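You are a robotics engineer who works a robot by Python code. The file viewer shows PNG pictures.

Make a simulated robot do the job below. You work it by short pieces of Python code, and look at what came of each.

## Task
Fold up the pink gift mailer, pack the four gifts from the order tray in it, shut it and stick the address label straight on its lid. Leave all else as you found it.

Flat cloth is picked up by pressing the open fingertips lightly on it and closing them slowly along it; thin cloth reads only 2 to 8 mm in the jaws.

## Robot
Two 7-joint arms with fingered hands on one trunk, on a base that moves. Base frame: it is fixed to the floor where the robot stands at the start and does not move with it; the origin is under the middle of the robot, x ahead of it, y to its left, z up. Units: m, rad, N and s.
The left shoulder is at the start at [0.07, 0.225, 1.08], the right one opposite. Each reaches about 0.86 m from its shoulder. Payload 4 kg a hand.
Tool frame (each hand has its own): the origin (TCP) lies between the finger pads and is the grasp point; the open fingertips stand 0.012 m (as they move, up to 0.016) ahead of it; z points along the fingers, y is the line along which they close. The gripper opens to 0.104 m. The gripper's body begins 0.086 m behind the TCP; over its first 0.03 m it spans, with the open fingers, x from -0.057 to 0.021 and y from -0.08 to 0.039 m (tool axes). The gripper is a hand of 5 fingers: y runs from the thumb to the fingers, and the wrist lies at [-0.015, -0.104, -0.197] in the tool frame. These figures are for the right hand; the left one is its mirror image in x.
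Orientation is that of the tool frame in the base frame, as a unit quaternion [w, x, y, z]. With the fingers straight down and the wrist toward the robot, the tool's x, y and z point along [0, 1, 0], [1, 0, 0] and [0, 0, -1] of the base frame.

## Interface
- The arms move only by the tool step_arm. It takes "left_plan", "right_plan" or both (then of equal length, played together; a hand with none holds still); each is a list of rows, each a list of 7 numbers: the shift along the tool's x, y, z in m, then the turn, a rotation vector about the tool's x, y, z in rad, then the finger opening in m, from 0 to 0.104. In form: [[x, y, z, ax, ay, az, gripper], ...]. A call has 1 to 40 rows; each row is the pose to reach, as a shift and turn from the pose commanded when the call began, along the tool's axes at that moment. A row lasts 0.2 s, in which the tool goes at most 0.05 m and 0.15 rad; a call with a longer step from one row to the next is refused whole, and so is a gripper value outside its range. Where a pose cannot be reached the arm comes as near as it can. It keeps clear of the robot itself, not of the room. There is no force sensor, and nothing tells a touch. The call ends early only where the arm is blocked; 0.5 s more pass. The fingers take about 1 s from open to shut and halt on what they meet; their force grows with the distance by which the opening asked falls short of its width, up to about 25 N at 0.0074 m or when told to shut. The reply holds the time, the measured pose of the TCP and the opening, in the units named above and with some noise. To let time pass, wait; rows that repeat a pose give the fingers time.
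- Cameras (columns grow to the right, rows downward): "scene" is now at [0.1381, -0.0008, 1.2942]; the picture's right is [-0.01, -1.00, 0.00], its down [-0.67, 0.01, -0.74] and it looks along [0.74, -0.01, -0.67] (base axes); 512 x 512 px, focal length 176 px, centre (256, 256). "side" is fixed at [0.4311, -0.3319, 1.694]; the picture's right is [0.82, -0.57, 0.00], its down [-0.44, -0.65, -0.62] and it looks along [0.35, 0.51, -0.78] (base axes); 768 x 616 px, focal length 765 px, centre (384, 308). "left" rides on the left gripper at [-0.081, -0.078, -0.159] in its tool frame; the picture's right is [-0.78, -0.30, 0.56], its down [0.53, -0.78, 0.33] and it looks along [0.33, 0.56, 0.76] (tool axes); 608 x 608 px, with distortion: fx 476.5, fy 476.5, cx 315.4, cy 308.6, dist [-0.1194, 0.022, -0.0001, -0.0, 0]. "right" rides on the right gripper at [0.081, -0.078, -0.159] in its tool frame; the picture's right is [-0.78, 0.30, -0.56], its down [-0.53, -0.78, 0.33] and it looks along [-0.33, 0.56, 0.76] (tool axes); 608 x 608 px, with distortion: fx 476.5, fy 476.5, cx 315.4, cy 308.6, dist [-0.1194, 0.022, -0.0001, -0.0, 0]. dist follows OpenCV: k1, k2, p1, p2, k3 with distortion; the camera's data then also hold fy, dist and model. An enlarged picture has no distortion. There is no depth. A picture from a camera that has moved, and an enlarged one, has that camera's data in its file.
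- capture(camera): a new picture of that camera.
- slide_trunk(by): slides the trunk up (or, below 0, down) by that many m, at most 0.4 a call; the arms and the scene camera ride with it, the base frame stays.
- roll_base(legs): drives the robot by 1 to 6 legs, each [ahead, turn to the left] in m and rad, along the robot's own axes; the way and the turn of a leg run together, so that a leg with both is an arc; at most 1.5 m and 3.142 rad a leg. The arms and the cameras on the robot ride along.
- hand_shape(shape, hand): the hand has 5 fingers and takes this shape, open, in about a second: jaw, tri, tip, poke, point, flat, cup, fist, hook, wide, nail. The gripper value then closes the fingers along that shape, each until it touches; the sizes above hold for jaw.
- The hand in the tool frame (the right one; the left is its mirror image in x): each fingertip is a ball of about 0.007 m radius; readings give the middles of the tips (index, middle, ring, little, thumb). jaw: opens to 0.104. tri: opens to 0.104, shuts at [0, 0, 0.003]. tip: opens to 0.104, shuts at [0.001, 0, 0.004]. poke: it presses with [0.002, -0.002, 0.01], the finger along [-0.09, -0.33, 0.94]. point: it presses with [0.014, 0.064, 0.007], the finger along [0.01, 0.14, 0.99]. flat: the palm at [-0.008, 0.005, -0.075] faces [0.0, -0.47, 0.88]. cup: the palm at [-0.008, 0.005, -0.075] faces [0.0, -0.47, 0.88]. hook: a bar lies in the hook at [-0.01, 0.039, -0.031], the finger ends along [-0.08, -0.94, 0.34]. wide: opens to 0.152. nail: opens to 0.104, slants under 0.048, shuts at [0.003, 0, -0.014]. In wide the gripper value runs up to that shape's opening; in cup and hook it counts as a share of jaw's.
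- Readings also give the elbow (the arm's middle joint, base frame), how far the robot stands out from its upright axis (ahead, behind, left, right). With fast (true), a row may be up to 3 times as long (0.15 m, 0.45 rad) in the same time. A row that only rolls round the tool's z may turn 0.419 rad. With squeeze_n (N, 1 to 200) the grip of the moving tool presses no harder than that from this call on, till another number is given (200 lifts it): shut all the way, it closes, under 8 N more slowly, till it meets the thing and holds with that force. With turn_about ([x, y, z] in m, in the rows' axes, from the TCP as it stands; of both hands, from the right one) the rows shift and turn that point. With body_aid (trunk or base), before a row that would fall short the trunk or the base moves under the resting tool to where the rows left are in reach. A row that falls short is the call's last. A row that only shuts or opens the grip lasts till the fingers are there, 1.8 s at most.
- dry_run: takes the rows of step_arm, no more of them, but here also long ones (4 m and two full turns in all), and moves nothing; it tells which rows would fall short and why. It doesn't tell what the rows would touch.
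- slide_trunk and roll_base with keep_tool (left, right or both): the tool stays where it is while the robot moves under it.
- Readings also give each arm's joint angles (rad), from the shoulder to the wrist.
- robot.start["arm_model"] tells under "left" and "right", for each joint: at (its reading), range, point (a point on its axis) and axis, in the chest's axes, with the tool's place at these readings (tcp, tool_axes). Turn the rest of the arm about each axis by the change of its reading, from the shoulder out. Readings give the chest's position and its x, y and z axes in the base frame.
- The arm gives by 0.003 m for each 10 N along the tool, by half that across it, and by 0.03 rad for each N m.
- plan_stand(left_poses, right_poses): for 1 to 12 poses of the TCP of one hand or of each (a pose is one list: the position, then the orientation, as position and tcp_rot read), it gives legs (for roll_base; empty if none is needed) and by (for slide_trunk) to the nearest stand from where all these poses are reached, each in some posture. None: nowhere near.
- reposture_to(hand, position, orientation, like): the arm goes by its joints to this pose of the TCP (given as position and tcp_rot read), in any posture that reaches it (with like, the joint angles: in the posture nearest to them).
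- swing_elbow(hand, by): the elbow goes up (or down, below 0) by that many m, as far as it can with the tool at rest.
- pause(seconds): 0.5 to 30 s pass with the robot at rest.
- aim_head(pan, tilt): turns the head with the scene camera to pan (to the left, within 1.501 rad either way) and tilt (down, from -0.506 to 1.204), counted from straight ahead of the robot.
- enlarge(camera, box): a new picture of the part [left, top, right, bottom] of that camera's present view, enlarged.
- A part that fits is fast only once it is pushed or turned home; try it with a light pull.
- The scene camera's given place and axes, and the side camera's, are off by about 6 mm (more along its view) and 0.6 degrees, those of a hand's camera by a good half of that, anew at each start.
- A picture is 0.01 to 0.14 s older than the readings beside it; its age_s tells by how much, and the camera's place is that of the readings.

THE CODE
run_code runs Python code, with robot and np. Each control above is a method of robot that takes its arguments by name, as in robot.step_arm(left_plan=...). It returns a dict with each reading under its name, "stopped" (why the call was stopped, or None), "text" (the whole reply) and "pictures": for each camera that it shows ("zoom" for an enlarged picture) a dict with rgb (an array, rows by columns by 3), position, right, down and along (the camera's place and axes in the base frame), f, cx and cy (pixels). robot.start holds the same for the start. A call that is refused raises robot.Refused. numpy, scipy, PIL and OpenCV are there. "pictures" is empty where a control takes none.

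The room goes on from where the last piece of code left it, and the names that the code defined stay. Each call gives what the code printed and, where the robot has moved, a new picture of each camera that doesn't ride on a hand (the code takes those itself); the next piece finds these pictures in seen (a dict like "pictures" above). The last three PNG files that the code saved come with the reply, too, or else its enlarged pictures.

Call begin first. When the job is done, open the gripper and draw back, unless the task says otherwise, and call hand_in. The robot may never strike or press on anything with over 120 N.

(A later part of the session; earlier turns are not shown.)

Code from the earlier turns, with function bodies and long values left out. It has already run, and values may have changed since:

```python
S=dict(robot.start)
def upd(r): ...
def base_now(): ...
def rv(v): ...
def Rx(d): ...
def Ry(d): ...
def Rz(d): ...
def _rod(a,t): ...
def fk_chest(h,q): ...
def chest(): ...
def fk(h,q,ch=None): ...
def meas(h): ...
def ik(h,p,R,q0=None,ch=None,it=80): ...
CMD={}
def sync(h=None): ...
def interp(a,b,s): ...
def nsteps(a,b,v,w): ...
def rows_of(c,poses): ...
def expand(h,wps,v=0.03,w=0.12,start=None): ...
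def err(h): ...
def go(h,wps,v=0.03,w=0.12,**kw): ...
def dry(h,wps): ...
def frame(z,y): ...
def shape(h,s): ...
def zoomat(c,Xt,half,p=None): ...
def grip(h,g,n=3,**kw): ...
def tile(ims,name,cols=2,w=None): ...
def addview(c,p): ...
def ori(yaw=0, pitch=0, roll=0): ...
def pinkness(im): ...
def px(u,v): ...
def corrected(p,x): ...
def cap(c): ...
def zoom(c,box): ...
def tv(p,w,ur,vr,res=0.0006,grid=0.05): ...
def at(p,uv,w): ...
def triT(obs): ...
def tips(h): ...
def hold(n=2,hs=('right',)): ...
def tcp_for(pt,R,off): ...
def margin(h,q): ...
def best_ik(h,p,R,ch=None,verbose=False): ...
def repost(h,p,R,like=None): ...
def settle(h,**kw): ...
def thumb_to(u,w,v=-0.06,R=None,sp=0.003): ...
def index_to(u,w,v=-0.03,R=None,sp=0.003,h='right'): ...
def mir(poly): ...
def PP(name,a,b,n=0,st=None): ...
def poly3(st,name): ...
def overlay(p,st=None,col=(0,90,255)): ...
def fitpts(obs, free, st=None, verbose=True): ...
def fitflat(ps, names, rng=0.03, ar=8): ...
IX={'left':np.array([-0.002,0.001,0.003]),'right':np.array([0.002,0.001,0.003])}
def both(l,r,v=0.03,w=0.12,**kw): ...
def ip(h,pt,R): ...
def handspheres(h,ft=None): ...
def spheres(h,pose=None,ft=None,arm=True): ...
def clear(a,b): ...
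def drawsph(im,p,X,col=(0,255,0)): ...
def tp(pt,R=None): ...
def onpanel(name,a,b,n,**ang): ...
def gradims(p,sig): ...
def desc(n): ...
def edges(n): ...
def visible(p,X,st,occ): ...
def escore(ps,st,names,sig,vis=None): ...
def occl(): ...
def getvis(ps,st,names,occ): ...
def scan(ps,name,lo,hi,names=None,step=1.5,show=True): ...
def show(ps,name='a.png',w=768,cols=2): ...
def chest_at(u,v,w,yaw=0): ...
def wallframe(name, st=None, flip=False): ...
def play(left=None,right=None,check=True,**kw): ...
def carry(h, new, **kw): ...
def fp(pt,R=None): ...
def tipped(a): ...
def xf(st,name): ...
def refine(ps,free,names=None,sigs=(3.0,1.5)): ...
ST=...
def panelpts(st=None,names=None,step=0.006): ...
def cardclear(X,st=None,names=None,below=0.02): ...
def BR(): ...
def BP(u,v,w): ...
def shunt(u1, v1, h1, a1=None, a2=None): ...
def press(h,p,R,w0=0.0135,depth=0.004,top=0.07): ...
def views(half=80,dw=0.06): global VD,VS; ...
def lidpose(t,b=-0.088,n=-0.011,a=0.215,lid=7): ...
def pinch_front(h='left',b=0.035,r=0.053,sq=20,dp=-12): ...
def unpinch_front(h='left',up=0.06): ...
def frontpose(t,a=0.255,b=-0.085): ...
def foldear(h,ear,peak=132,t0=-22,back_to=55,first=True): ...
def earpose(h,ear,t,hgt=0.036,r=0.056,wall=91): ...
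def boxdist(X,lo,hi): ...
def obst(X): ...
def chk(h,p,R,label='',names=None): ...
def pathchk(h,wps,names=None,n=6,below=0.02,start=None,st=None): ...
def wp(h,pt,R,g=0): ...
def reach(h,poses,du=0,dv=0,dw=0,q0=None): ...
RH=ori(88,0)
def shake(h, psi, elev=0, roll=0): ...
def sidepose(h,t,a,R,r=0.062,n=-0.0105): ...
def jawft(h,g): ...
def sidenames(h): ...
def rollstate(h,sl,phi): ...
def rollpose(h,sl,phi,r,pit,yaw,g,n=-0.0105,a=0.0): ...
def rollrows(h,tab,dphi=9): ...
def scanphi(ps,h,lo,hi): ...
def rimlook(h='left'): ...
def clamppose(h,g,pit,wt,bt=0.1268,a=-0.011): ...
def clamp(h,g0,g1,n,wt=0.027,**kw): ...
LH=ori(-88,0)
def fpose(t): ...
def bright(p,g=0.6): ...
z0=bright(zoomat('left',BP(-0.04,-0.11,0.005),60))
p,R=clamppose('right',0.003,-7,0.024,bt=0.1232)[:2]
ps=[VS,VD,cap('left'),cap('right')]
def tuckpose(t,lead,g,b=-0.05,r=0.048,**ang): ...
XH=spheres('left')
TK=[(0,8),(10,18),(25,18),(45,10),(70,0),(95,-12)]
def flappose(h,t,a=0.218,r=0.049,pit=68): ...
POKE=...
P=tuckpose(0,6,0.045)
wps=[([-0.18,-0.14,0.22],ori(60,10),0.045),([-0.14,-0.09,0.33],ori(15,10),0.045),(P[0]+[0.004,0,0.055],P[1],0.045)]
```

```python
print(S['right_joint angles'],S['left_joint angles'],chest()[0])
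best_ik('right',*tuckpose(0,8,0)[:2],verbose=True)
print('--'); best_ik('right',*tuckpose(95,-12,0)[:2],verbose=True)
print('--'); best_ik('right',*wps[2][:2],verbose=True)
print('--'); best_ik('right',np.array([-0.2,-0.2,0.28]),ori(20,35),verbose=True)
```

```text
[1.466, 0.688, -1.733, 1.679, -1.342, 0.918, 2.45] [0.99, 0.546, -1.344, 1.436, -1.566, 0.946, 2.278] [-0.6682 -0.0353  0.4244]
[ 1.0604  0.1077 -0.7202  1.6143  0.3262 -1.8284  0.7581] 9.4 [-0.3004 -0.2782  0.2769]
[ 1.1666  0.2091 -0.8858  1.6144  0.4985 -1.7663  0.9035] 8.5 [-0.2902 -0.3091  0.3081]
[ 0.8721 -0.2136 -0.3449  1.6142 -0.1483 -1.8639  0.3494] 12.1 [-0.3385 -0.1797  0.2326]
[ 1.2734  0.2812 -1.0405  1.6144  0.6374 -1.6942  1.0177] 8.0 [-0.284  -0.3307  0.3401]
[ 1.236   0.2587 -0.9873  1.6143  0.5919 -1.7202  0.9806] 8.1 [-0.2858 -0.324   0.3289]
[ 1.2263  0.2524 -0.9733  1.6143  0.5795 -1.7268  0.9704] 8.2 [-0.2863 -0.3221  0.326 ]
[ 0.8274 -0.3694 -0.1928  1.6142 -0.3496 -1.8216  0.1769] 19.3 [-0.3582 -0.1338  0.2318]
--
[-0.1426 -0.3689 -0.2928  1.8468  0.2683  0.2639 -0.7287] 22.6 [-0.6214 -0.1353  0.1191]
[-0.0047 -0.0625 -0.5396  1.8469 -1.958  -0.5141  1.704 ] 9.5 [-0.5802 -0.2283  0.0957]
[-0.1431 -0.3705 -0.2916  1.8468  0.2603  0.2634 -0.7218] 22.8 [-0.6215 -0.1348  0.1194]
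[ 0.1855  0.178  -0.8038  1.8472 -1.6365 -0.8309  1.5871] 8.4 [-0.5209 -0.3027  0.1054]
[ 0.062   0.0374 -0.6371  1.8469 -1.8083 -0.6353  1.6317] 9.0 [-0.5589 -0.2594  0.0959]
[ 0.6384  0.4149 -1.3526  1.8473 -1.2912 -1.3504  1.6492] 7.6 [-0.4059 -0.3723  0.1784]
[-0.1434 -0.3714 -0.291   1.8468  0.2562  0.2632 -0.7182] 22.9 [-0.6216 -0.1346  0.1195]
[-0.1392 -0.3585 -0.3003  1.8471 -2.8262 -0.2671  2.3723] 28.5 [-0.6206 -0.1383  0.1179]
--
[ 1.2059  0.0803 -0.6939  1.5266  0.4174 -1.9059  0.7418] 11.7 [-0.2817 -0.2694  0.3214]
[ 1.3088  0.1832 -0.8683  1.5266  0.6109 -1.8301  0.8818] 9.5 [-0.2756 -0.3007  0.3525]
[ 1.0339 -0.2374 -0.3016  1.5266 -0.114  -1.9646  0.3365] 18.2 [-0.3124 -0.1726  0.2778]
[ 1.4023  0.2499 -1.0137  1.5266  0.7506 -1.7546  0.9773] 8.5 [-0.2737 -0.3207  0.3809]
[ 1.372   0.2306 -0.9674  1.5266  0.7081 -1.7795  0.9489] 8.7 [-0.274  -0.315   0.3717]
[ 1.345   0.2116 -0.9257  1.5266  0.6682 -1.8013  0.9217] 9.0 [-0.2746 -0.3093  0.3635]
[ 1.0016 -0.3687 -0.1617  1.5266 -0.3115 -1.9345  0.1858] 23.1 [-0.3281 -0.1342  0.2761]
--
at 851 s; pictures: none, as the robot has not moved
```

```python
both([(BP(0,0.038,0.035),LH)],[([-0.22,-0.22,0.2],ori(75,5),0.045)],v=0.03)
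r=upd(robot.slide_trunk(by=0.09)); sync(); print(chest()[0],meas('left')[0],meas('right')[0])
b=best_ik('right',np.array([-0.2,-0.2,0.33]),ori(15,12),verbose=True)
print(reach('right',[tuckpose(t,l,0) for t,l in TK],q0=best_ik('right',*tuckpose(0,8,0)[:2])[1]))
print(reach('left',[(BP(0,0.038,0.01),LH)]))
```

```text
left at [-0.1535  0.0276  0.0356] err [ 0.0009 -0.0018  0.0006] [0.0027 0.0035 0.0056] gap 0.0598
right at [-0.2178 -0.2197  0.2013] err [0.0022 0.0003 0.0013] [ 0.0045  0.0035 -0.0013] gap 0.0431
[-0.6655 -0.0346  0.5138] [-0.1529  0.028   0.125 ] [-0.2185 -0.2192  0.2897]
[ 0.5421  0.7091 -0.4234  2.437   0.6064 -1.651   0.6497] 13.1 [-0.443  -0.4656  0.304 ]
[ 0.6782  0.8778 -0.6088  2.437   0.6685 -1.5292  0.8138] 12.7 [-0.4395 -0.5035  0.353 ]
[ 0.3844  0.1501 -0.086   2.4369  0.3008 -1.9252  0.0905] 19.2 [-0.4516 -0.3047  0.2185]
[ 0.8321  0.9864 -0.7969  2.437   0.7011 -1.4344  0.9302] 12.6 [-0.437  -0.5242  0.3934]
[ 0.7308  0.9216 -0.6747  2.437   0.6823 -1.4931  0.8589] 12.6 [-0.4386 -0.5122  0.3681]
[ 0.842   0.9914 -0.8085  2.4371  0.7027 -1.4295  0.9363] 12.6 [-0.4368 -0.5251  0.3956]
[ 0.3976 -0.3714  0.156   2.437  -0.089  -1.9771 -0.5006] 35.3 [-0.4568 -0.1402  0.2368]
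[(0.0, 0.43, 6), (0.0, 0.52, 6), (0.0, 0.56, 6), (0.0, 0.56, 6), (0.0, 0.54, 6), (0.0, 0.48, 6)]
[(0.0, 0.85, 2)]
at 854 s; pictures: scene, side
```

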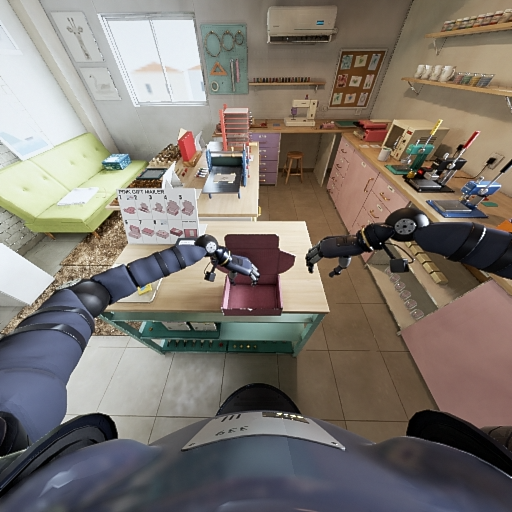

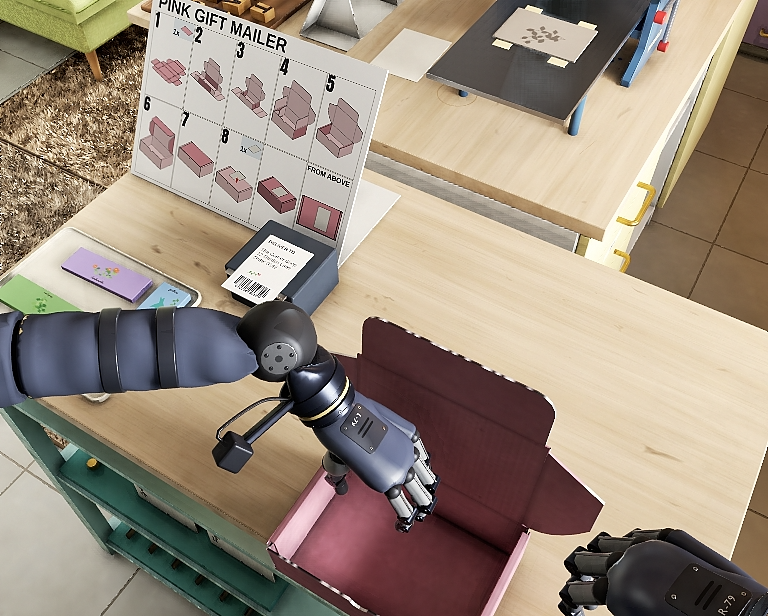

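```python
def swingchk(h,q1,n=12):
    q0=np.array(S[h+'_joint angles']); o='left' if h=='right' else 'right'; XO=spheres(o); out={}; 
    for t in np.linspace(0,1,n):
        p,R,pts,_=fk(h,q0+(q1-q0)*t); X=spheres(h,(p,R),arm=False)
        for k,v in obst(X).items(): out[k]=min(out.get(k,9),v)
        for k,v in cardclear(X,below=0.1).items(): out[k]=min(out.get(k,9),v[0])
        out['other']=min(out.get('other',9),round(clear(X,XO),3))
    return out
go('right',[([-0.13,-0.38,0.33],ori(65,15))],v=0.035)
tp=np.array([-0.08,-0.36,0.36]); tR=ori(10,14); q1=best_ik('right',tp,tR)[1]; print(q1)
sw=swingchk('right',q1); print(sw)
if min(sw.values())>0.06: repost('right',tp,tR,like=q1)
```

```text
right at [-0.1301 -0.3795  0.3348] err [-0.0001  0.0005  0.0048] [-0.0029 -0.0041  0.    ] gap 0.0431
[ 0.7326  1.0981 -0.4714  1.9332  0.9807 -1.1587  0.4264]
{'disp': 0.669, 'tray': 0.819, 'board': 0.622, 'table': 0.325, 'other': 0.345}
right [-0.08   -0.3604  0.3605] [0.726, 1.098, -0.466, 1.937, 0.977, -1.161, 0.426] elbow [-0.4711 -0.5493  0.4073]
at 860 s; pictures: scene, side
```

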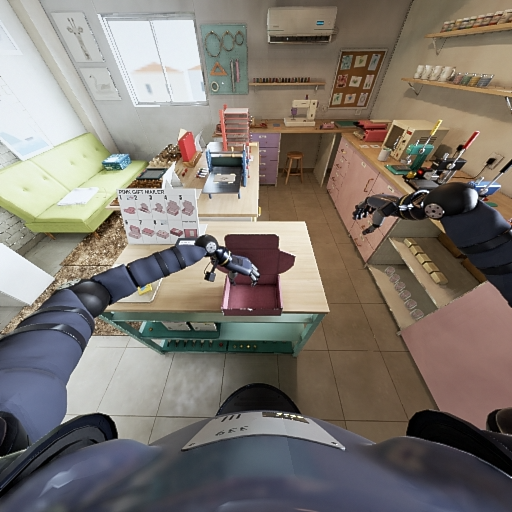

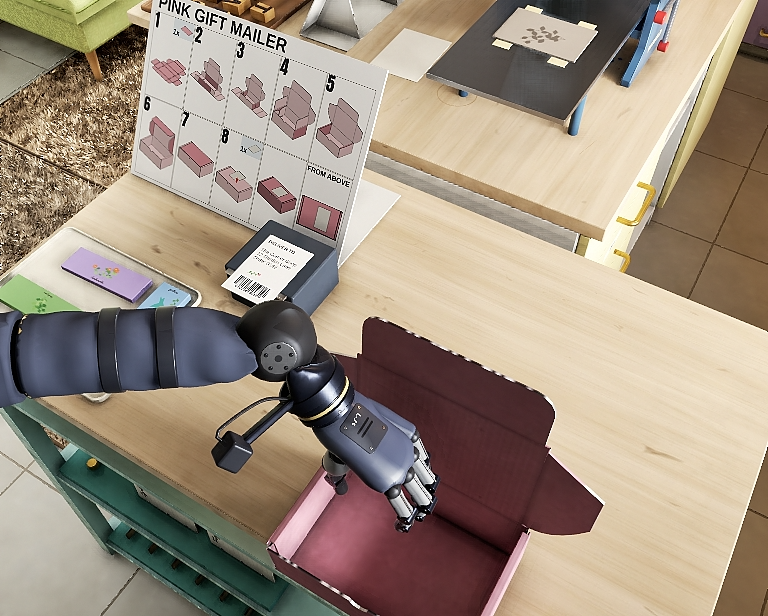

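```python
press('left',BP(0,0.035,0),LH,w0=0.014,depth=0.006)
P=tuckpose(0,6,0.045)
wps=[(P[0]+[0.004,0,0.06],P[1],0.045)]
pathchk('right',wps+[P])
go('right',wps,v=0.03); settle('right'); print(S['right_joint angles'])
views(70,0.13); ps=[VS,VD,cap('left'),cap('right')]
refine(ps,['u','v','yaw','B','lid','tuck'])
show(ps)
```

```text
left at [-0.155   0.0272  0.0133] err [-0.0006  0.0008  0.0053] [-0.0008 -0.0039  0.0056] gap 0.0603
[0.0097 0.0109 0.0131 0.0258 0.0106]
right seg 0 {}
right seg 1 {'tuck': (0.019, np.float64(1.0), 55)}
right at [-0.0456 -0.0586  0.3349] err [0.0021 0.0002 0.0007] [ 0.0048 -0.0046 -0.0033] gap 0.0433
right at [-0.0478 -0.0592  0.335 ] err [-0.0001 -0.0005  0.0008] [-0.0034  0.0044  0.0012] gap 0.0433
[1.134, 0.216, -0.909, 1.576, 0.508, -1.724, 0.902]
{'u': -0.1552, 'v': -0.0089, 'yaw': 0.1, 'B': 85.3, 'lid': -1.3, 'tuck': 0.7}
at 869 s; pictures: scene, side, a.png
```

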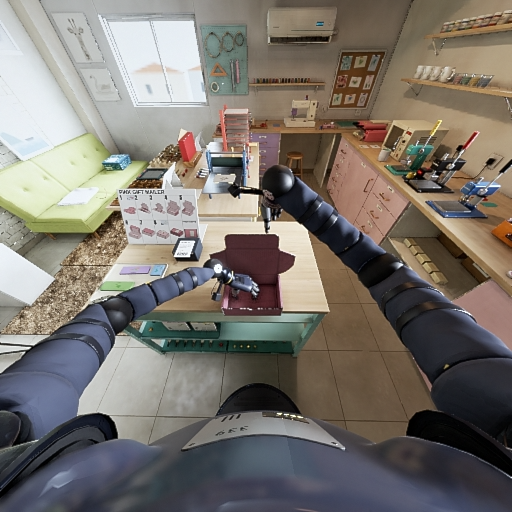

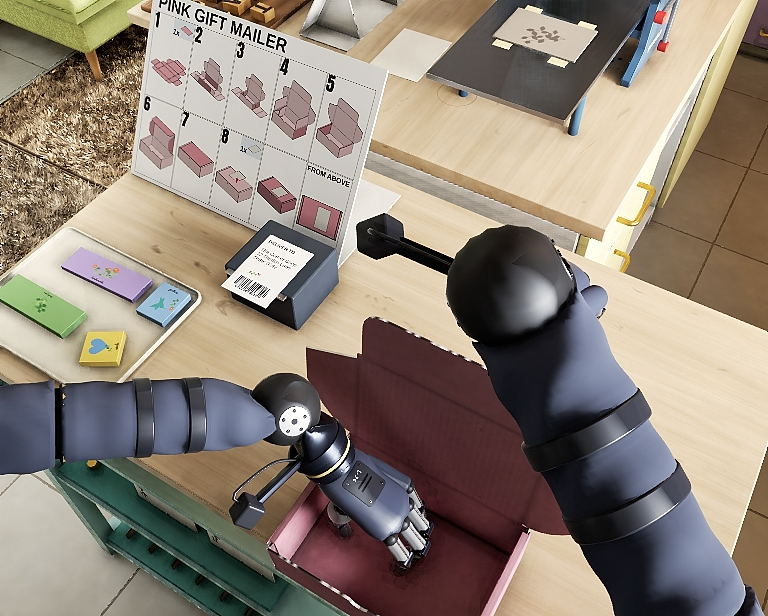

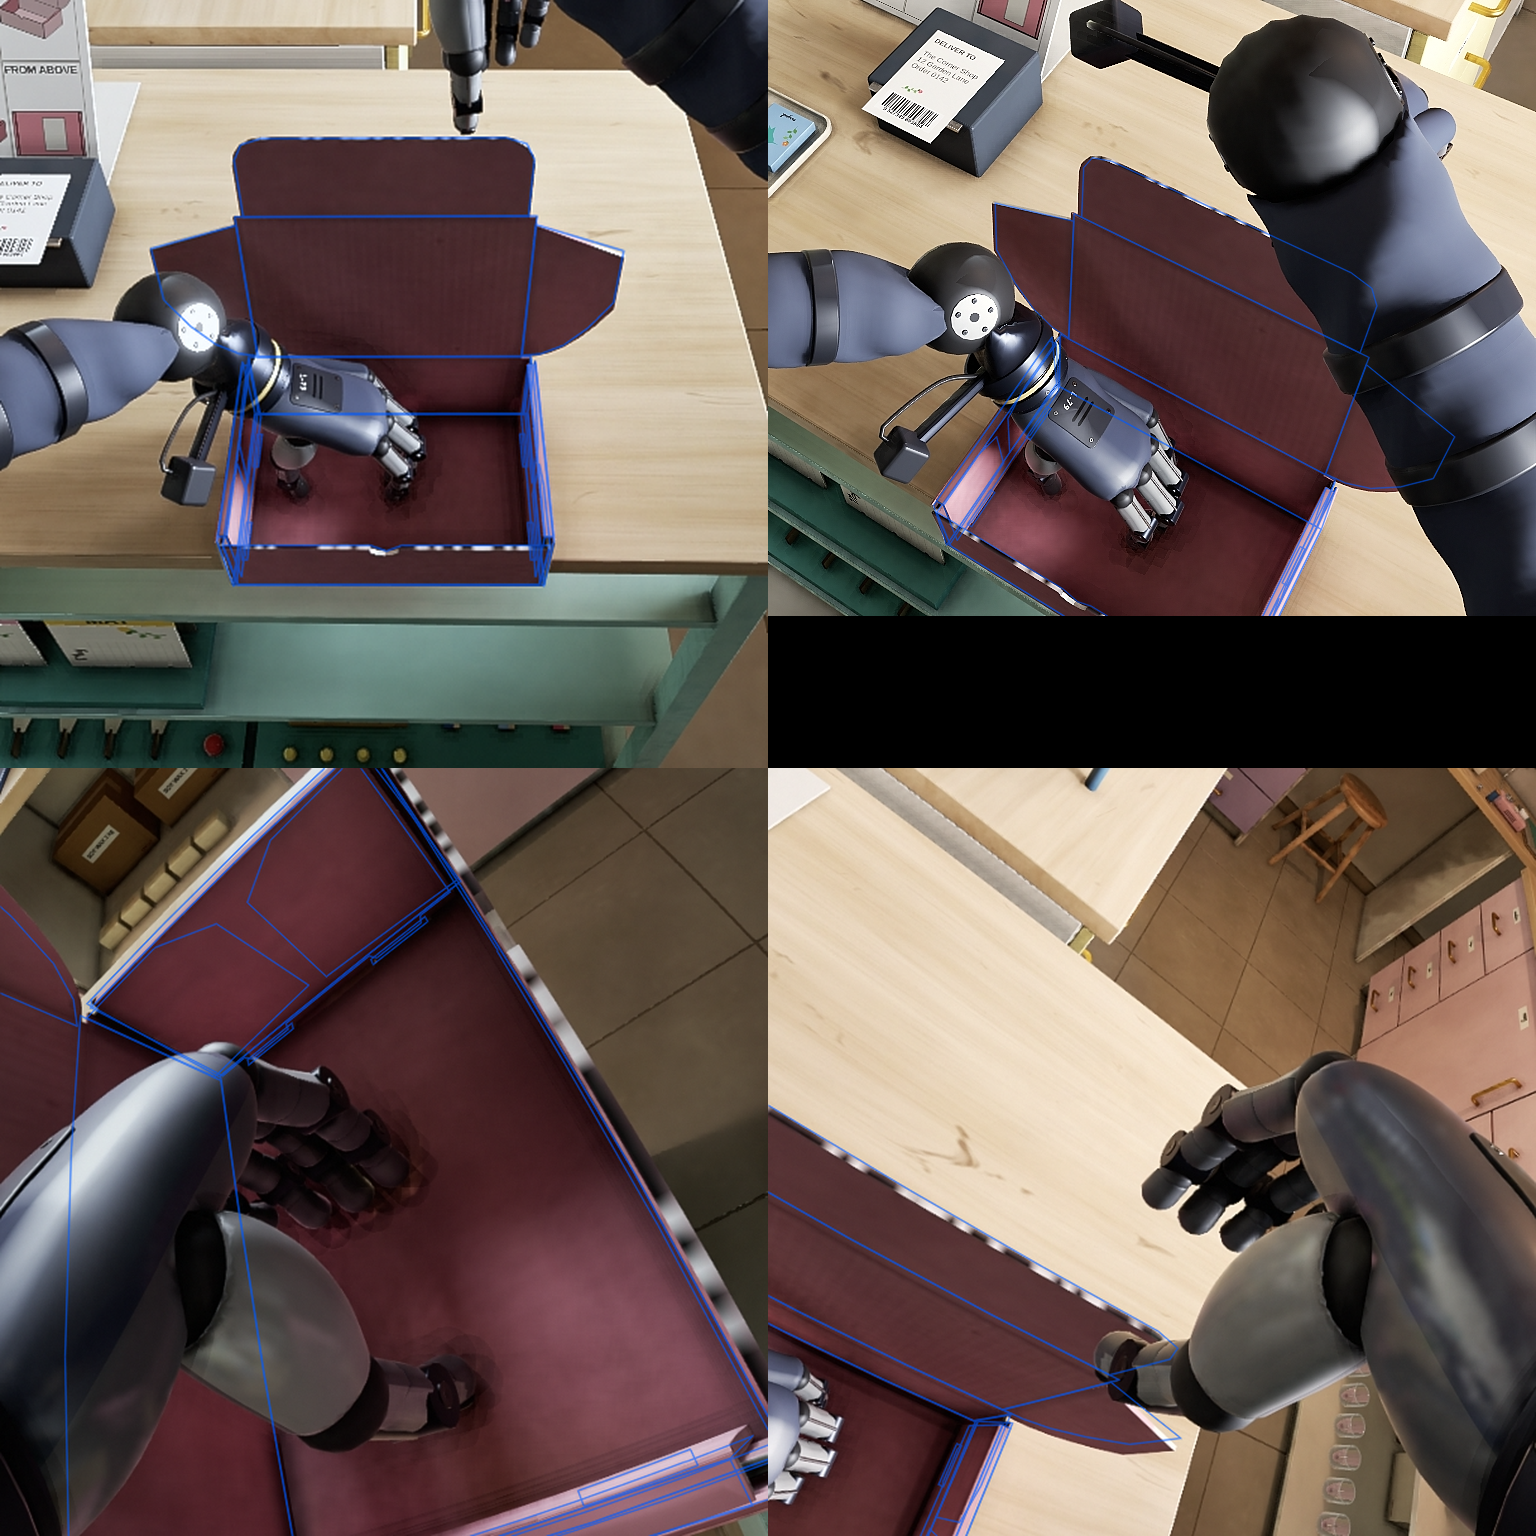

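```python
go('right',[tuckpose(0,4,0.04,b=-0.045)],v=0.012)
grip('right',0.0,n=4,squeeze_n=18); print(S['right_finger_gap'])
TK=[(0,4),(8,15),(20,18),(45,10),(70,0),(95,-12)]
def tkrows(t0,t1,dt=4):
    return [tuckpose(t,np.interp(t,*zip(*TK)),0.0,b=-0.045,B=B0,lid=L0) for t in np.linspace(t0,t1,int(np.ceil(abs(t1-t0)/dt))+1)[1:]]
B0,L0=ST['B'],ST['lid']
play(right=tkrows(0,12,2)+tkrows(12,40))
ST['tuck']=40
views(70,0.13); ps=[VS,VD,cap('left'),cap('right')]
scan(ps,'lid',-15,25,['lid','fL','fR']); scan(ps,'tuck',0,60)
refine(ps,['u','v','yaw','B','lid','tuck'])
show(ps)
```

```text
right at [-0.0521 -0.0534  0.2753] err [-0.001   0.0004  0.0013] [-0.0005  0.0039 -0.0041] gap 0.041
0.0
right at [-0.088  -0.0529  0.2709] err [-0.0047  0.001   0.0038] [-0.0077  0.0055  0.0144] gap 0.0
lid 0.0 score 224.5 median 118.8
tuck 33.0 score 155.1 median 88.5
{'u': -0.1557, 'v': -0.0086, 'yaw': -0.4, 'B': 86.2, 'lid': -0.9, 'tuck': 32.9}
at 876 s; pictures: scene, side, a.png
```

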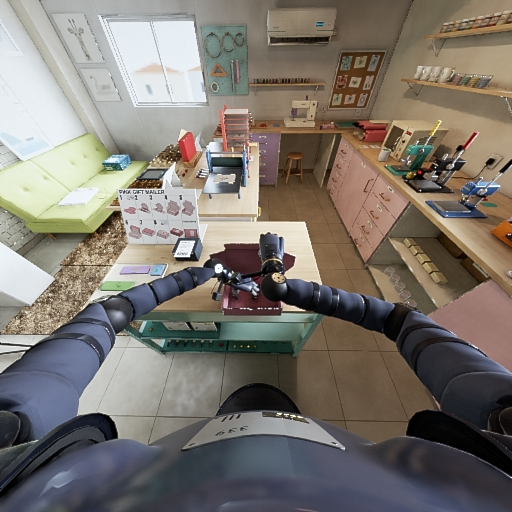

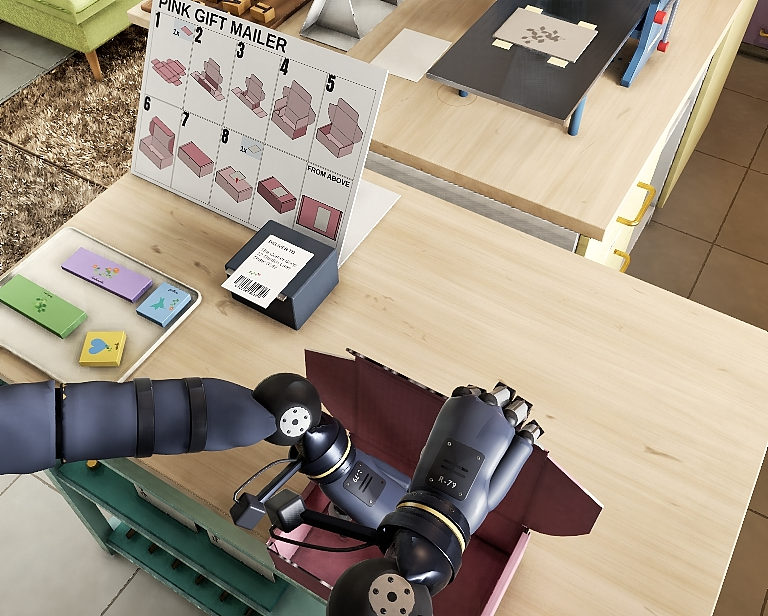

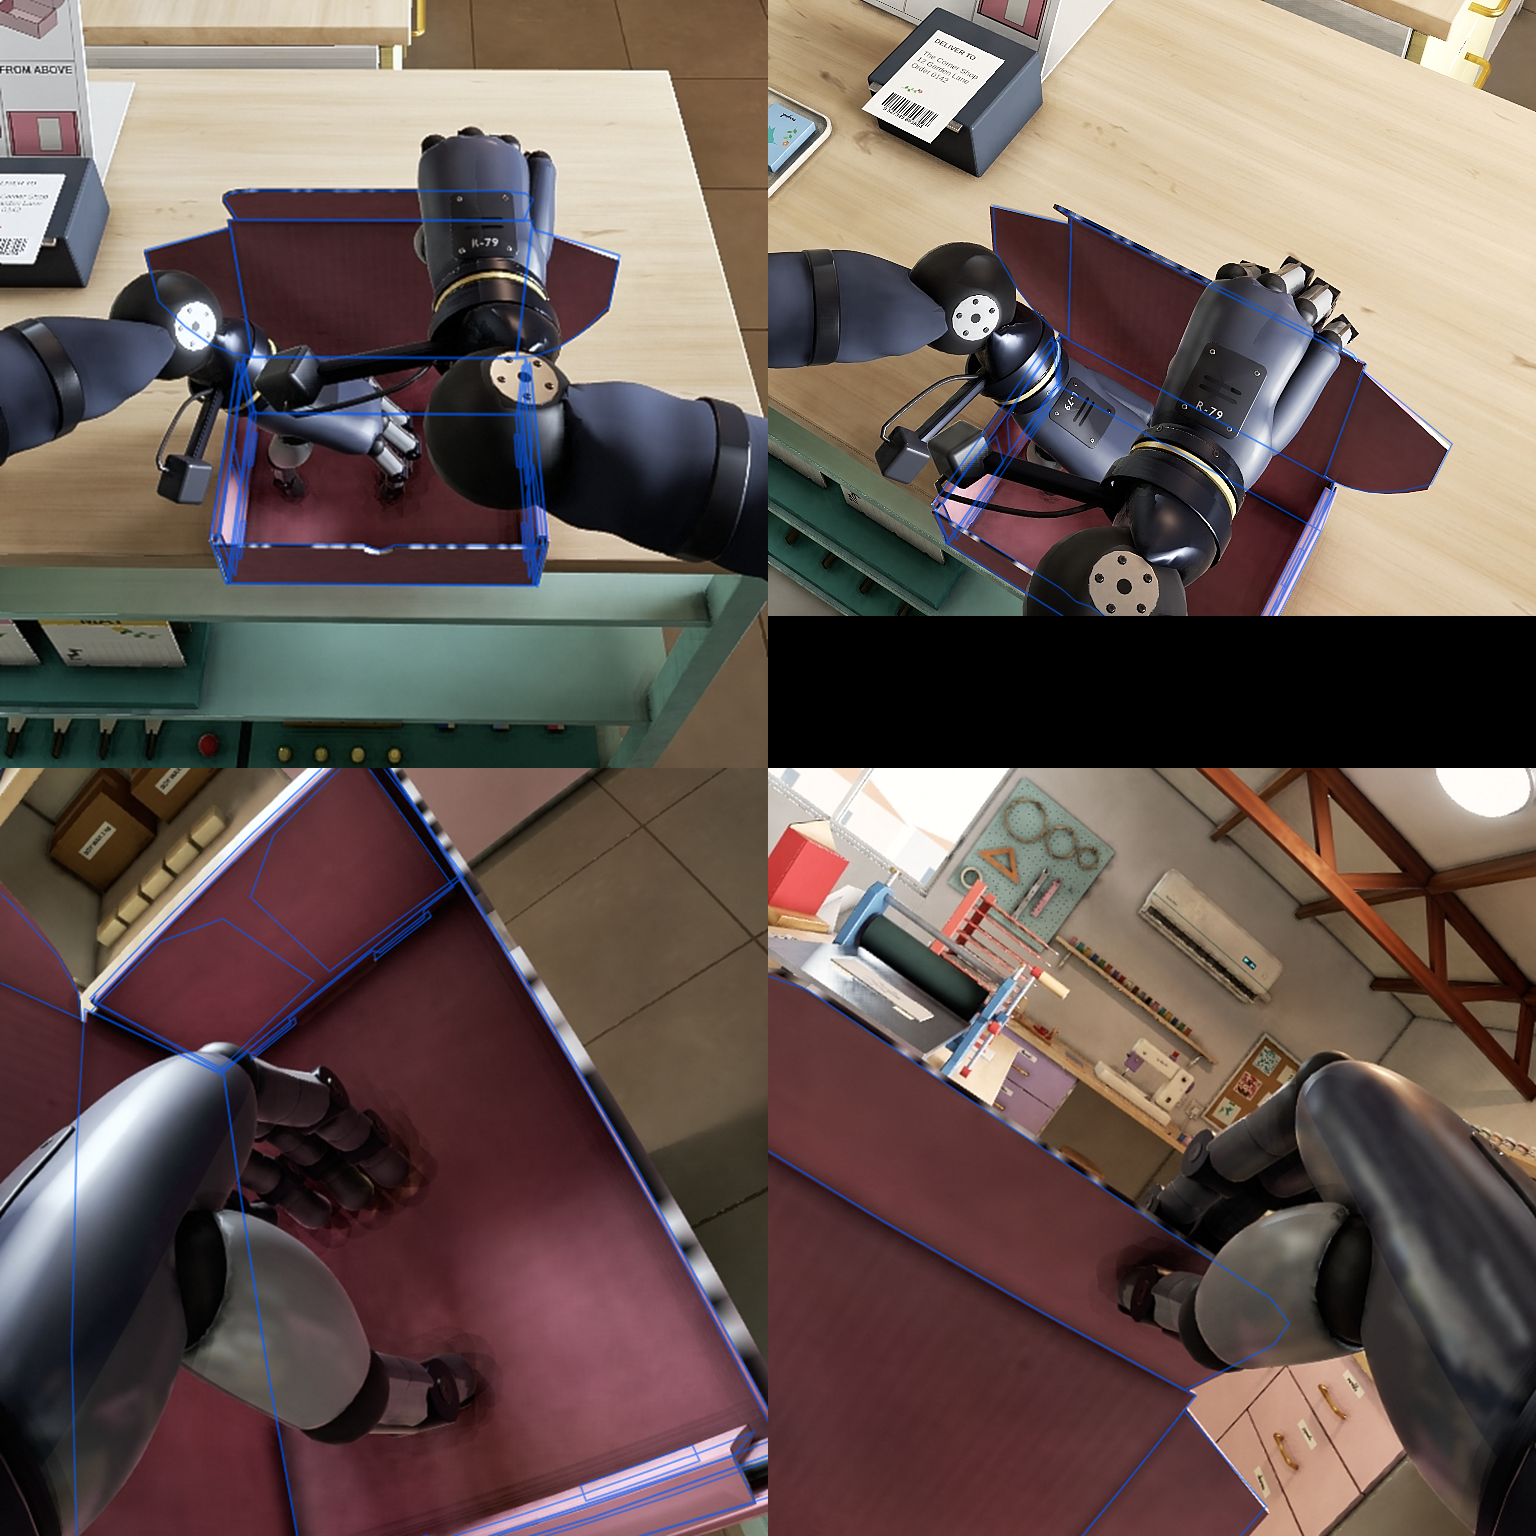

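```python
TK=[(0,4),(8,15),(20,18),(45,10),(70,-2),(100,-18)]
play(right=tkrows(40,100,5))
ST['tuck']=95
views(70,0.13); ps=[VS,VD,cap('left'),cap('right')]
scan(ps,'lid',-15,25,['lid','fL','fR']); scan(ps,'tuck',60,115)
refine(ps,['B','lid','tuck'])
o1=[overlay(VD),overlay(ps[3])]
play(right=tkrows(100,72,6),quiet=True)
grip('right',0.04,n=3)
p,R=CMD['right']; go('right',[(p-R[:,2]*0.06+[0,0,0.01],R)],v=0.02)
ST['tuck']=65
views(70,0.13); ps=[VS,VD,cap('left'),cap('right')]
scan(ps,'lid',-15,25,['lid','fL','fR']); scan(ps,'tuck',40,95)
refine(ps,['u','v','yaw','B','lid','tuck'])
tile(o1+[overlay(VD),overlay(ps[3])],'a.png',w=768)
```

```text
right at [-0.1098 -0.0539  0.2283] err [-0.0033 -0.      0.0038] [-0.0098  0.0018  0.003 ] gap 0.0
lid -3.0 score 305.7 median 132.6
tuck 96.0 score 208.3 median 167.7
{'B': 87.3, 'lid': -4.4, 'tuck': 96.1}
right at [-0.1567 -0.0533  0.2843] err [-0.0015  0.0003 -0.0002] [-0.0012  0.0059 -0.0001] gap 0.0386
lid -3.0 score 265.4 median 139.5
tuck 61.0 score 192.3 median 124.1
{'u': -0.1549, 'v': -0.0089, 'yaw': -0.4, 'B': 87.5, 'lid': -3.0, 'tuck': 61.0}
at 884 s; pictures: scene, side, a.png
```

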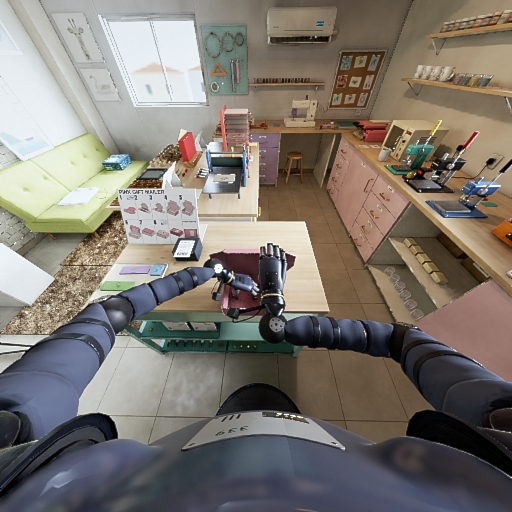

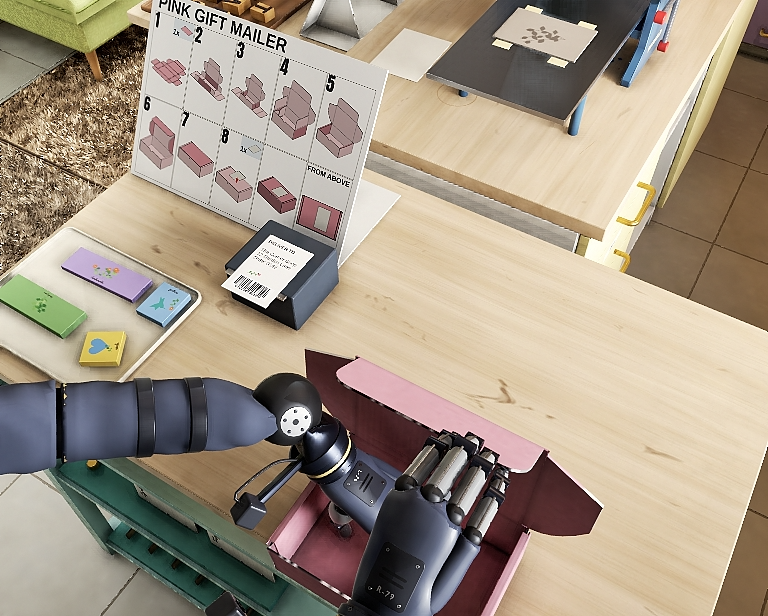

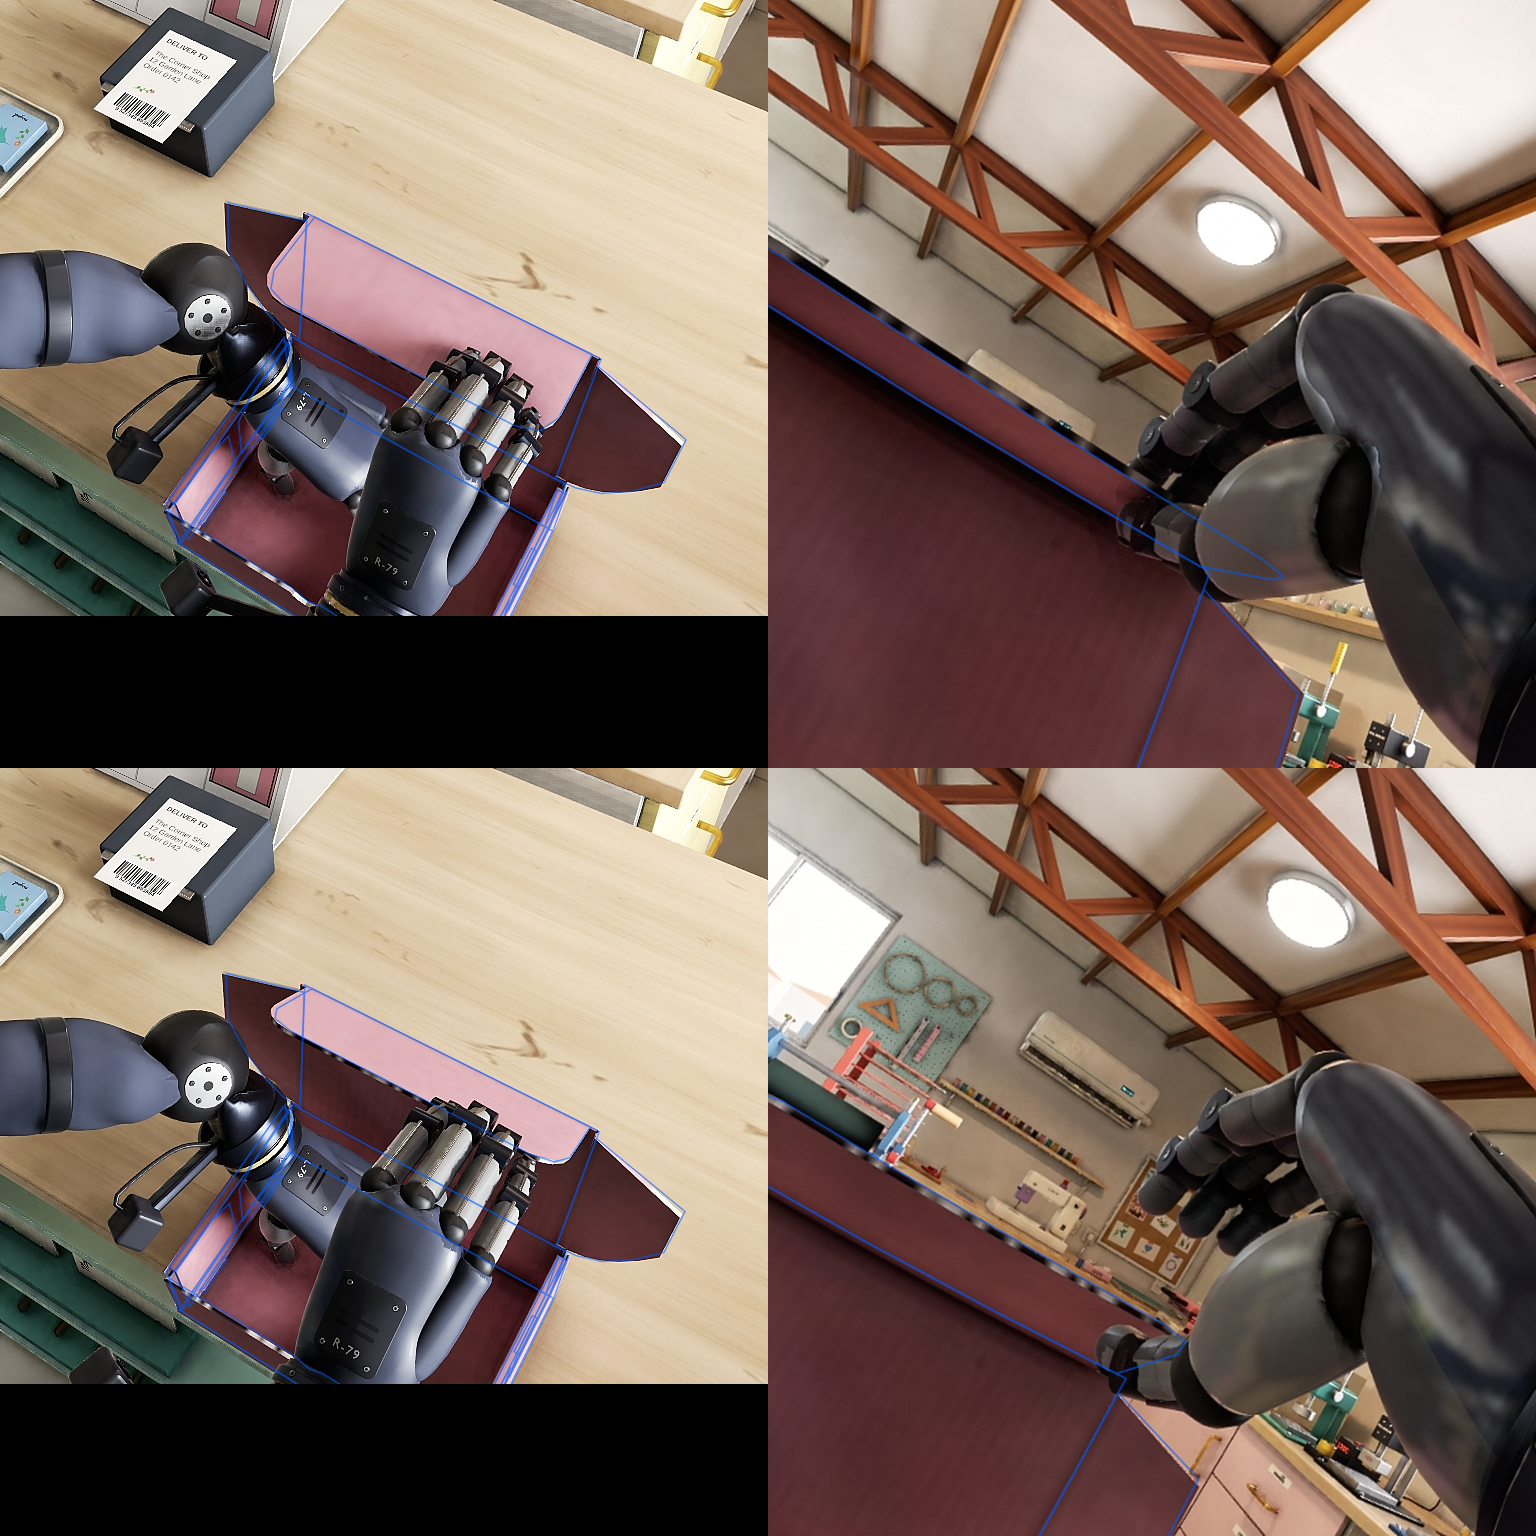

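```python
print(S['right_joint angles'])
TF=(-25,0,30,60,90,115,135)
for du,dw in ((0.08,-0.1),(0.11,-0.1),(0.11,-0.15),(0.14,-0.12)):
    c,A=chest(); ch=(c+[du,0,dw],A); print(du,dw)
    for h in ('right','left'):
        b=best_ik(h,*flappose(h,-25)[:2],ch=ch)
        if b: print(' ',h,np.round(b[1],2),reach(h,[flappose(h,t) for t in TF],du,0,dw,q0=b[1]))
    print('  hold',reach('left',[(BP(0,0.0,0.01),LH),(BP(0,0.0,0.13),LH)],du,0,dw),reach('right',[(BP(0,0.0,0.01),RH),(BP(0,0.0,0.13),RH)],du,0,dw))
```

```text
[0.627, 0.429, -1.438, 2.042, -1.049, -1.504, 1.475]
0.08 -0.1
  right [ 0.76  0.37 -0.48  0.7   2.4  -1.77 -1.73] [(0.0, 0.24, 6), (0.0, 0.32, 6), (0.0, 0.41, 5), (0.0, 0.41, 5), (0.0, 0.46, 5), (0.0, 0.53, 5), (0.0, 0.58, 4)]
  left [ 0.9   0.37 -0.59  0.42  2.45 -1.95 -1.82] [(0.0, 0.06, 6), (0.0, 0.18, 6), (0.0, 0.31, 5), (0.0, 0.28, 5), (0.0, 0.29, 5), (0.0, 0.33, 5), (0.0, 0.38, 5)]
  hold [(0.0, 0.39, 7), (0.0, 0.23, 7)] [(0.0, 0.03, 3), (0.0, 0.03, 3)]
0.11 -0.1
  right [ 0.63  0.44 -0.47  0.94  2.44 -1.68 -1.68] [(0.0, 0.32, 6), (0.0, 0.39, 6), (0.0, 0.38, 5), (0.0, 0.38, 5), (0.0, 0.43, 5), (0.0, 0.51, 5), (0.0, 0.5, 4)]
  left [ 0.71  0.45 -0.48  0.76  2.44 -1.84 -1.71] [(0.0, 0.17, 6), (0.0, 0.24, 6), (0.0, 0.35, 5), (0.0, 0.33, 5), (0.0, 0.35, 5), (0.0, 0.41, 5), (0.0, 0.47, 5)]
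  hold [(0.0, 0.3, 7), (0.0, 0.14, 7)] [(0.0, 0.1, 3), (0.0, 0.03, 3)]
0.11 -0.15
  right [ 0.63  0.5  -0.45  1.1   2.48 -1.6  -1.56] [(0.0, 0.38, 5), (0.0, 0.36, 5), (0.0, 0.35, 5), (0.0, 0.36, 5), (0.0, 0.43, 5), (0.0, 0.44, 4), (0.0, 0.37, 4)]
  left [ 0.7   0.51 -0.45  0.96  2.5  -1.74 -1.57] [(0.0, 0.27, 6), (0.0, 0.33, 6), (0.0, 0.31, 5), (0.0, 0.3, 5), (0.0, 0.34, 5), (0.0, 0.41, 5), (0.0, 0.41, 4)]
  hold [(0.0, 0.23, 7), (0.0, 0.09, 7)] [(0.0, 0.09, 3), (0.0, 0.38, 3)]
0.14 -0.12
  right [ 0.52  0.53 -0.45  1.18  2.49 -1.58 -1.61] [(0.0, 0.37, 5), (0.0, 0.35, 5), (0.0, 0.33, 5), (0.0, 0.34, 5), (0.0, 0.4, 5), (0.0, 0.44, 4), (0.0, 0.37, 4)]
  left [ 0.58  0.55 -0.45  1.05  2.51 -1.72 -1.62] [(0.0, 0.29, 6), (0.0, 0.32, 5), (0.0, 0.29, 5), (0.0, 0.28, 5), (0.0, 0.3, 5), (0.0, 0.37, 5), (0.0, 0.41, 4)]
  hold [(0.0, 0.17, 7), (0.0, 0.03, 7)] [(0.0, 0.27, 3), (0.0, 0.19, 3)]
at 884 s; pictures: none, as the robot has not moved
```

```python
def flappose(h,t,a=0.222,r=0.052,pit=58):
    sg=1 if h=='left' else -1; f='fL' if h=='left' else 'fR'
    pt=onpanel(f,a,sg*(0.107+r),-0.0105,**{f:t})
    return (*ip(h,pt,BR()@ori(-sg*np.interp(t,[-25,20,90,135],[87,85,66,48]),pit)),0.0)
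LH2=ori(-65,0); RH2=ori(65,0)
XH=spheres('left',(BP(0,0.015,0.014),LH2),ft=jawft('left',0.07)); print(cardclear(XH))
for t in TF:
    P=flappose('right',t); s=dict(ST); s.update(fR=max(t,3)); X=spheres('right',P,ft=POKE['right'])
    print(t,np.round(P[0],3),cardclear(X[np.r_[0:7,11:len(X)]],s,below=0.02),round(clear(X,XH),3),obst(X)['table'])
for t in (-25,0): print(obst(spheres('left',flappose('left',t),ft=POKE['left'],arm=False)))
for du,dw in ((0.05,-0.09),(0.08,-0.09),(0.11,-0.09)):
    c,A=chest(); ch=(c+[du,0,dw],A); print(du,dw)
    for h in ('right','left'):
        b=best_ik(h,*flappose(h,-25)[:2],ch=ch)
        if b: print(' ',h,np.round(b[1],2),reach(h,[flappose(h,t) for t in TF],du,0,dw,q0=b[1]))
    print('  hold',reach('left',[(BP(0,0.015,0.01),LH2),(BP(0,0.015,0.13),LH2)],du,0,dw),reach('right',[(BP(0,-0.015,0.01),RH2),(BP(0,-0.015,0.13),RH2)],du,0,dw))
```

```text
{'floor': (-0.0, 10), 'B': (0.012, 58), 'lid': (0.019, 51)}
-25 [-0.036 -0.161  0.148] {'fR': (0.015, 3)} 0.159 0.128
0 [-0.057 -0.171  0.15 ] {'fR': (-0.003, 6)} 0.158 0.13
30 [-0.085 -0.169  0.152] {'fR': (0.001, 6)} 0.149 0.133
60 [-0.108 -0.154  0.155] {'fR': (0.007, 6)} 0.131 0.133
90 [-0.12  -0.129  0.156] {'fR': (0.012, 6)} 0.108 0.13
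115 [-0.12  -0.107  0.156] {'fR': (0.014, 6)} 0.089 0.132
135 [-0.113 -0.09   0.155] {'fR': (0.016, 6)} 0.076 0.135
{'disp': 0.06, 'tray': 0.111, 'board': 0.166, 'table': 0.122}
{'disp': 0.078, 'tray': 0.109, 'board': 0.188, 'table': 0.124}
0.05 -0.09
  right [ 0.65  0.42 -0.35  0.97  2.2  -1.48 -1.61] [(0.0, 0.53, 6), (0.0, 0.57, 6), (0.0, 0.63, 5), (0.0, 0.67, 5), (0.0, 0.73, 4), (0.0, 0.6, 4), (0.0, 0.54, 4)]
  left [ 0.74  0.44 -0.35  0.79  2.21 -1.62 -1.67] [(0.0, 0.38, 6), (0.0, 0.44, 6), (0.0, 0.57, 6), (0.0, 0.61, 5), (0.0, 0.68, 5), (0.0, 0.66, 4), (0.0, 0.57, 4)]
  hold [(0.0, 0.03, 7), (0.0, 0.03, 7)] [(0.0, 0.56, 3), (0.0, 0.57, 4)]
0.08 -0.09
  right [ 0.56  0.52 -0.42  1.15  2.31 -1.38 -1.61] [(0.0, 0.55, 5), (0.0, 0.53, 5), (0.0, 0.52, 5), (0.0, 0.55, 5), (0.0, 0.63, 5), (0.0, 0.51, 4), (0.0, 0.45, 4)]
  left [ 0.6   0.5  -0.32  1.    2.24 -1.56 -1.61] [(0.0, 0.45, 6), (0.0, 0.49, 6), (0.0, 0.57, 5), (0.0, 0.59, 5), (0.0, 0.66, 5), (0.0, 0.56, 4), (0.0, 0.49, 4)]
  hold [(0.0, 0.03, 7), (0.0, 0.03, 7)] [(0.0, 0.63, 3), (0.0, 0.46, 4)]
0.11 -0.09
  right [ 0.46  0.58 -0.41  1.3   2.34 -1.32 -1.59] [(0.0, 0.52, 5), (0.0, 0.5, 5), (0.0, 0.49, 5), (0.0, 0.52, 5), (0.0, 0.55, 4), (0.0, 0.43, 4), (0.0, 0.37, 4)]
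  left [ 0.49  0.54 -0.29  1.17  2.27 -1.51 -1.57] [(0.0, 0.5, 6), (0.0, 0.53, 6), (0.0, 0.55, 5), (0.0, 0.57, 5), (0.0, 0.62, 4), (0.0, 0.48, 4), (0.0, 0.41, 4)]
  hold [(0.0, 0.03, 7), (0.0, 0.03, 7)] [(0.0, 0.56, 4), (0.0, 0.37, 4)]
at 884 s; pictures: none, as the robot has not moved
```

```python
both([(BP(-0.005,0.01,0.04),LH,0.075)],[([-0.2,-0.12,0.3],ori(15,58))],v=0.025)
go('right',[([-0.17,-0.28,0.29],ori(65,55))],v=0.035)
r=upd(robot.slide_trunk(by=-0.09,keep_tool='left')); sync(); print(r['stopped'],chest()[0],meas('left')[0],meas('right')[0])
r=upd(robot.roll_base(legs=[[0.05,0]],keep_tool='left')); sync(); print(r['stopped'],base_now(),meas('left')[0],meas('right')[0])
shape('right','poke'); sync('right'); grip('right',0.0,n=2)
P=flappose('right',-25)
wps=[(P[0]+[0,-0.06,0.01],P[1],0.0),P]
pathchk('right',wps); print(S['right_joint angles'],S['left_joint angles'])
go('right',wps[:1],v=0.03); settle('right'); IX['right']=np.array(S['right_fingertips'][0]); print(IX)
views(70,0.13); ps=[VS,VD,cap('left'),cap('right')]
refine(ps,['u','v','yaw','B','lid','tuck','fR','fL'])
show(ps)
```

```text
left at [-0.1608  0.0029  0.0407] err [-0.001   0.0018  0.0007] [-0.0043 -0.0012 -0.0002] gap 0.074
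right at [-0.2017 -0.1203  0.3008] err [-0.0017 -0.0003  0.0008] [ 0.0008  0.0098 -0.0053] gap 0.0386
right at [-0.1697 -0.2822  0.2933] err [ 0.0003 -0.0022  0.0033] [ 0.0059  0.0053 -0.001 ] gap 0.0387
None [-0.6659 -0.035   0.4242] [-0.1614  0.0022  0.0394] [-0.1711 -0.2806  0.2022]
None (np.float64(-0.615382355085415), np.float64(-0.03297403599088676), np.float64(0.012394333261389279)) [-0.1602  0.0005  0.04  ] [-0.1202 -0.2808  0.2012]
right seg 0 {}
right seg 1 {'fR': (0.014, np.float64(1.0), 3)}
[0.049, 0.838, 0.002, 1.689, -0.763, 1.033, 1.709] [0.995, 0.616, -1.386, 1.719, -1.705, 0.915, 2.543]
right at [-0.0357 -0.2191  0.1579] err [0.0006 0.0023 0.0001] [ 0.0009  0.0013 -0.0023] gap 0.0002
right at [-0.0368 -0.2227  0.1585] err [-0.0005 -0.0013  0.0007] [ 0.0009  0.0013 -0.0023] gap 0.0002
{'left': array([-0.0016,  0.0006,  0.0036]), 'right': array([0.0028, 0.0016, 0.0028])}
{'u': -0.1546, 'v': -0.0089, 'yaw': -0.3, 'B': 87.5, 'lid': -2.9, 'tuck': 61.6, 'fR': 6.9, 'fL': 0.1}
at 899 s; pictures: scene, side, a.png
```

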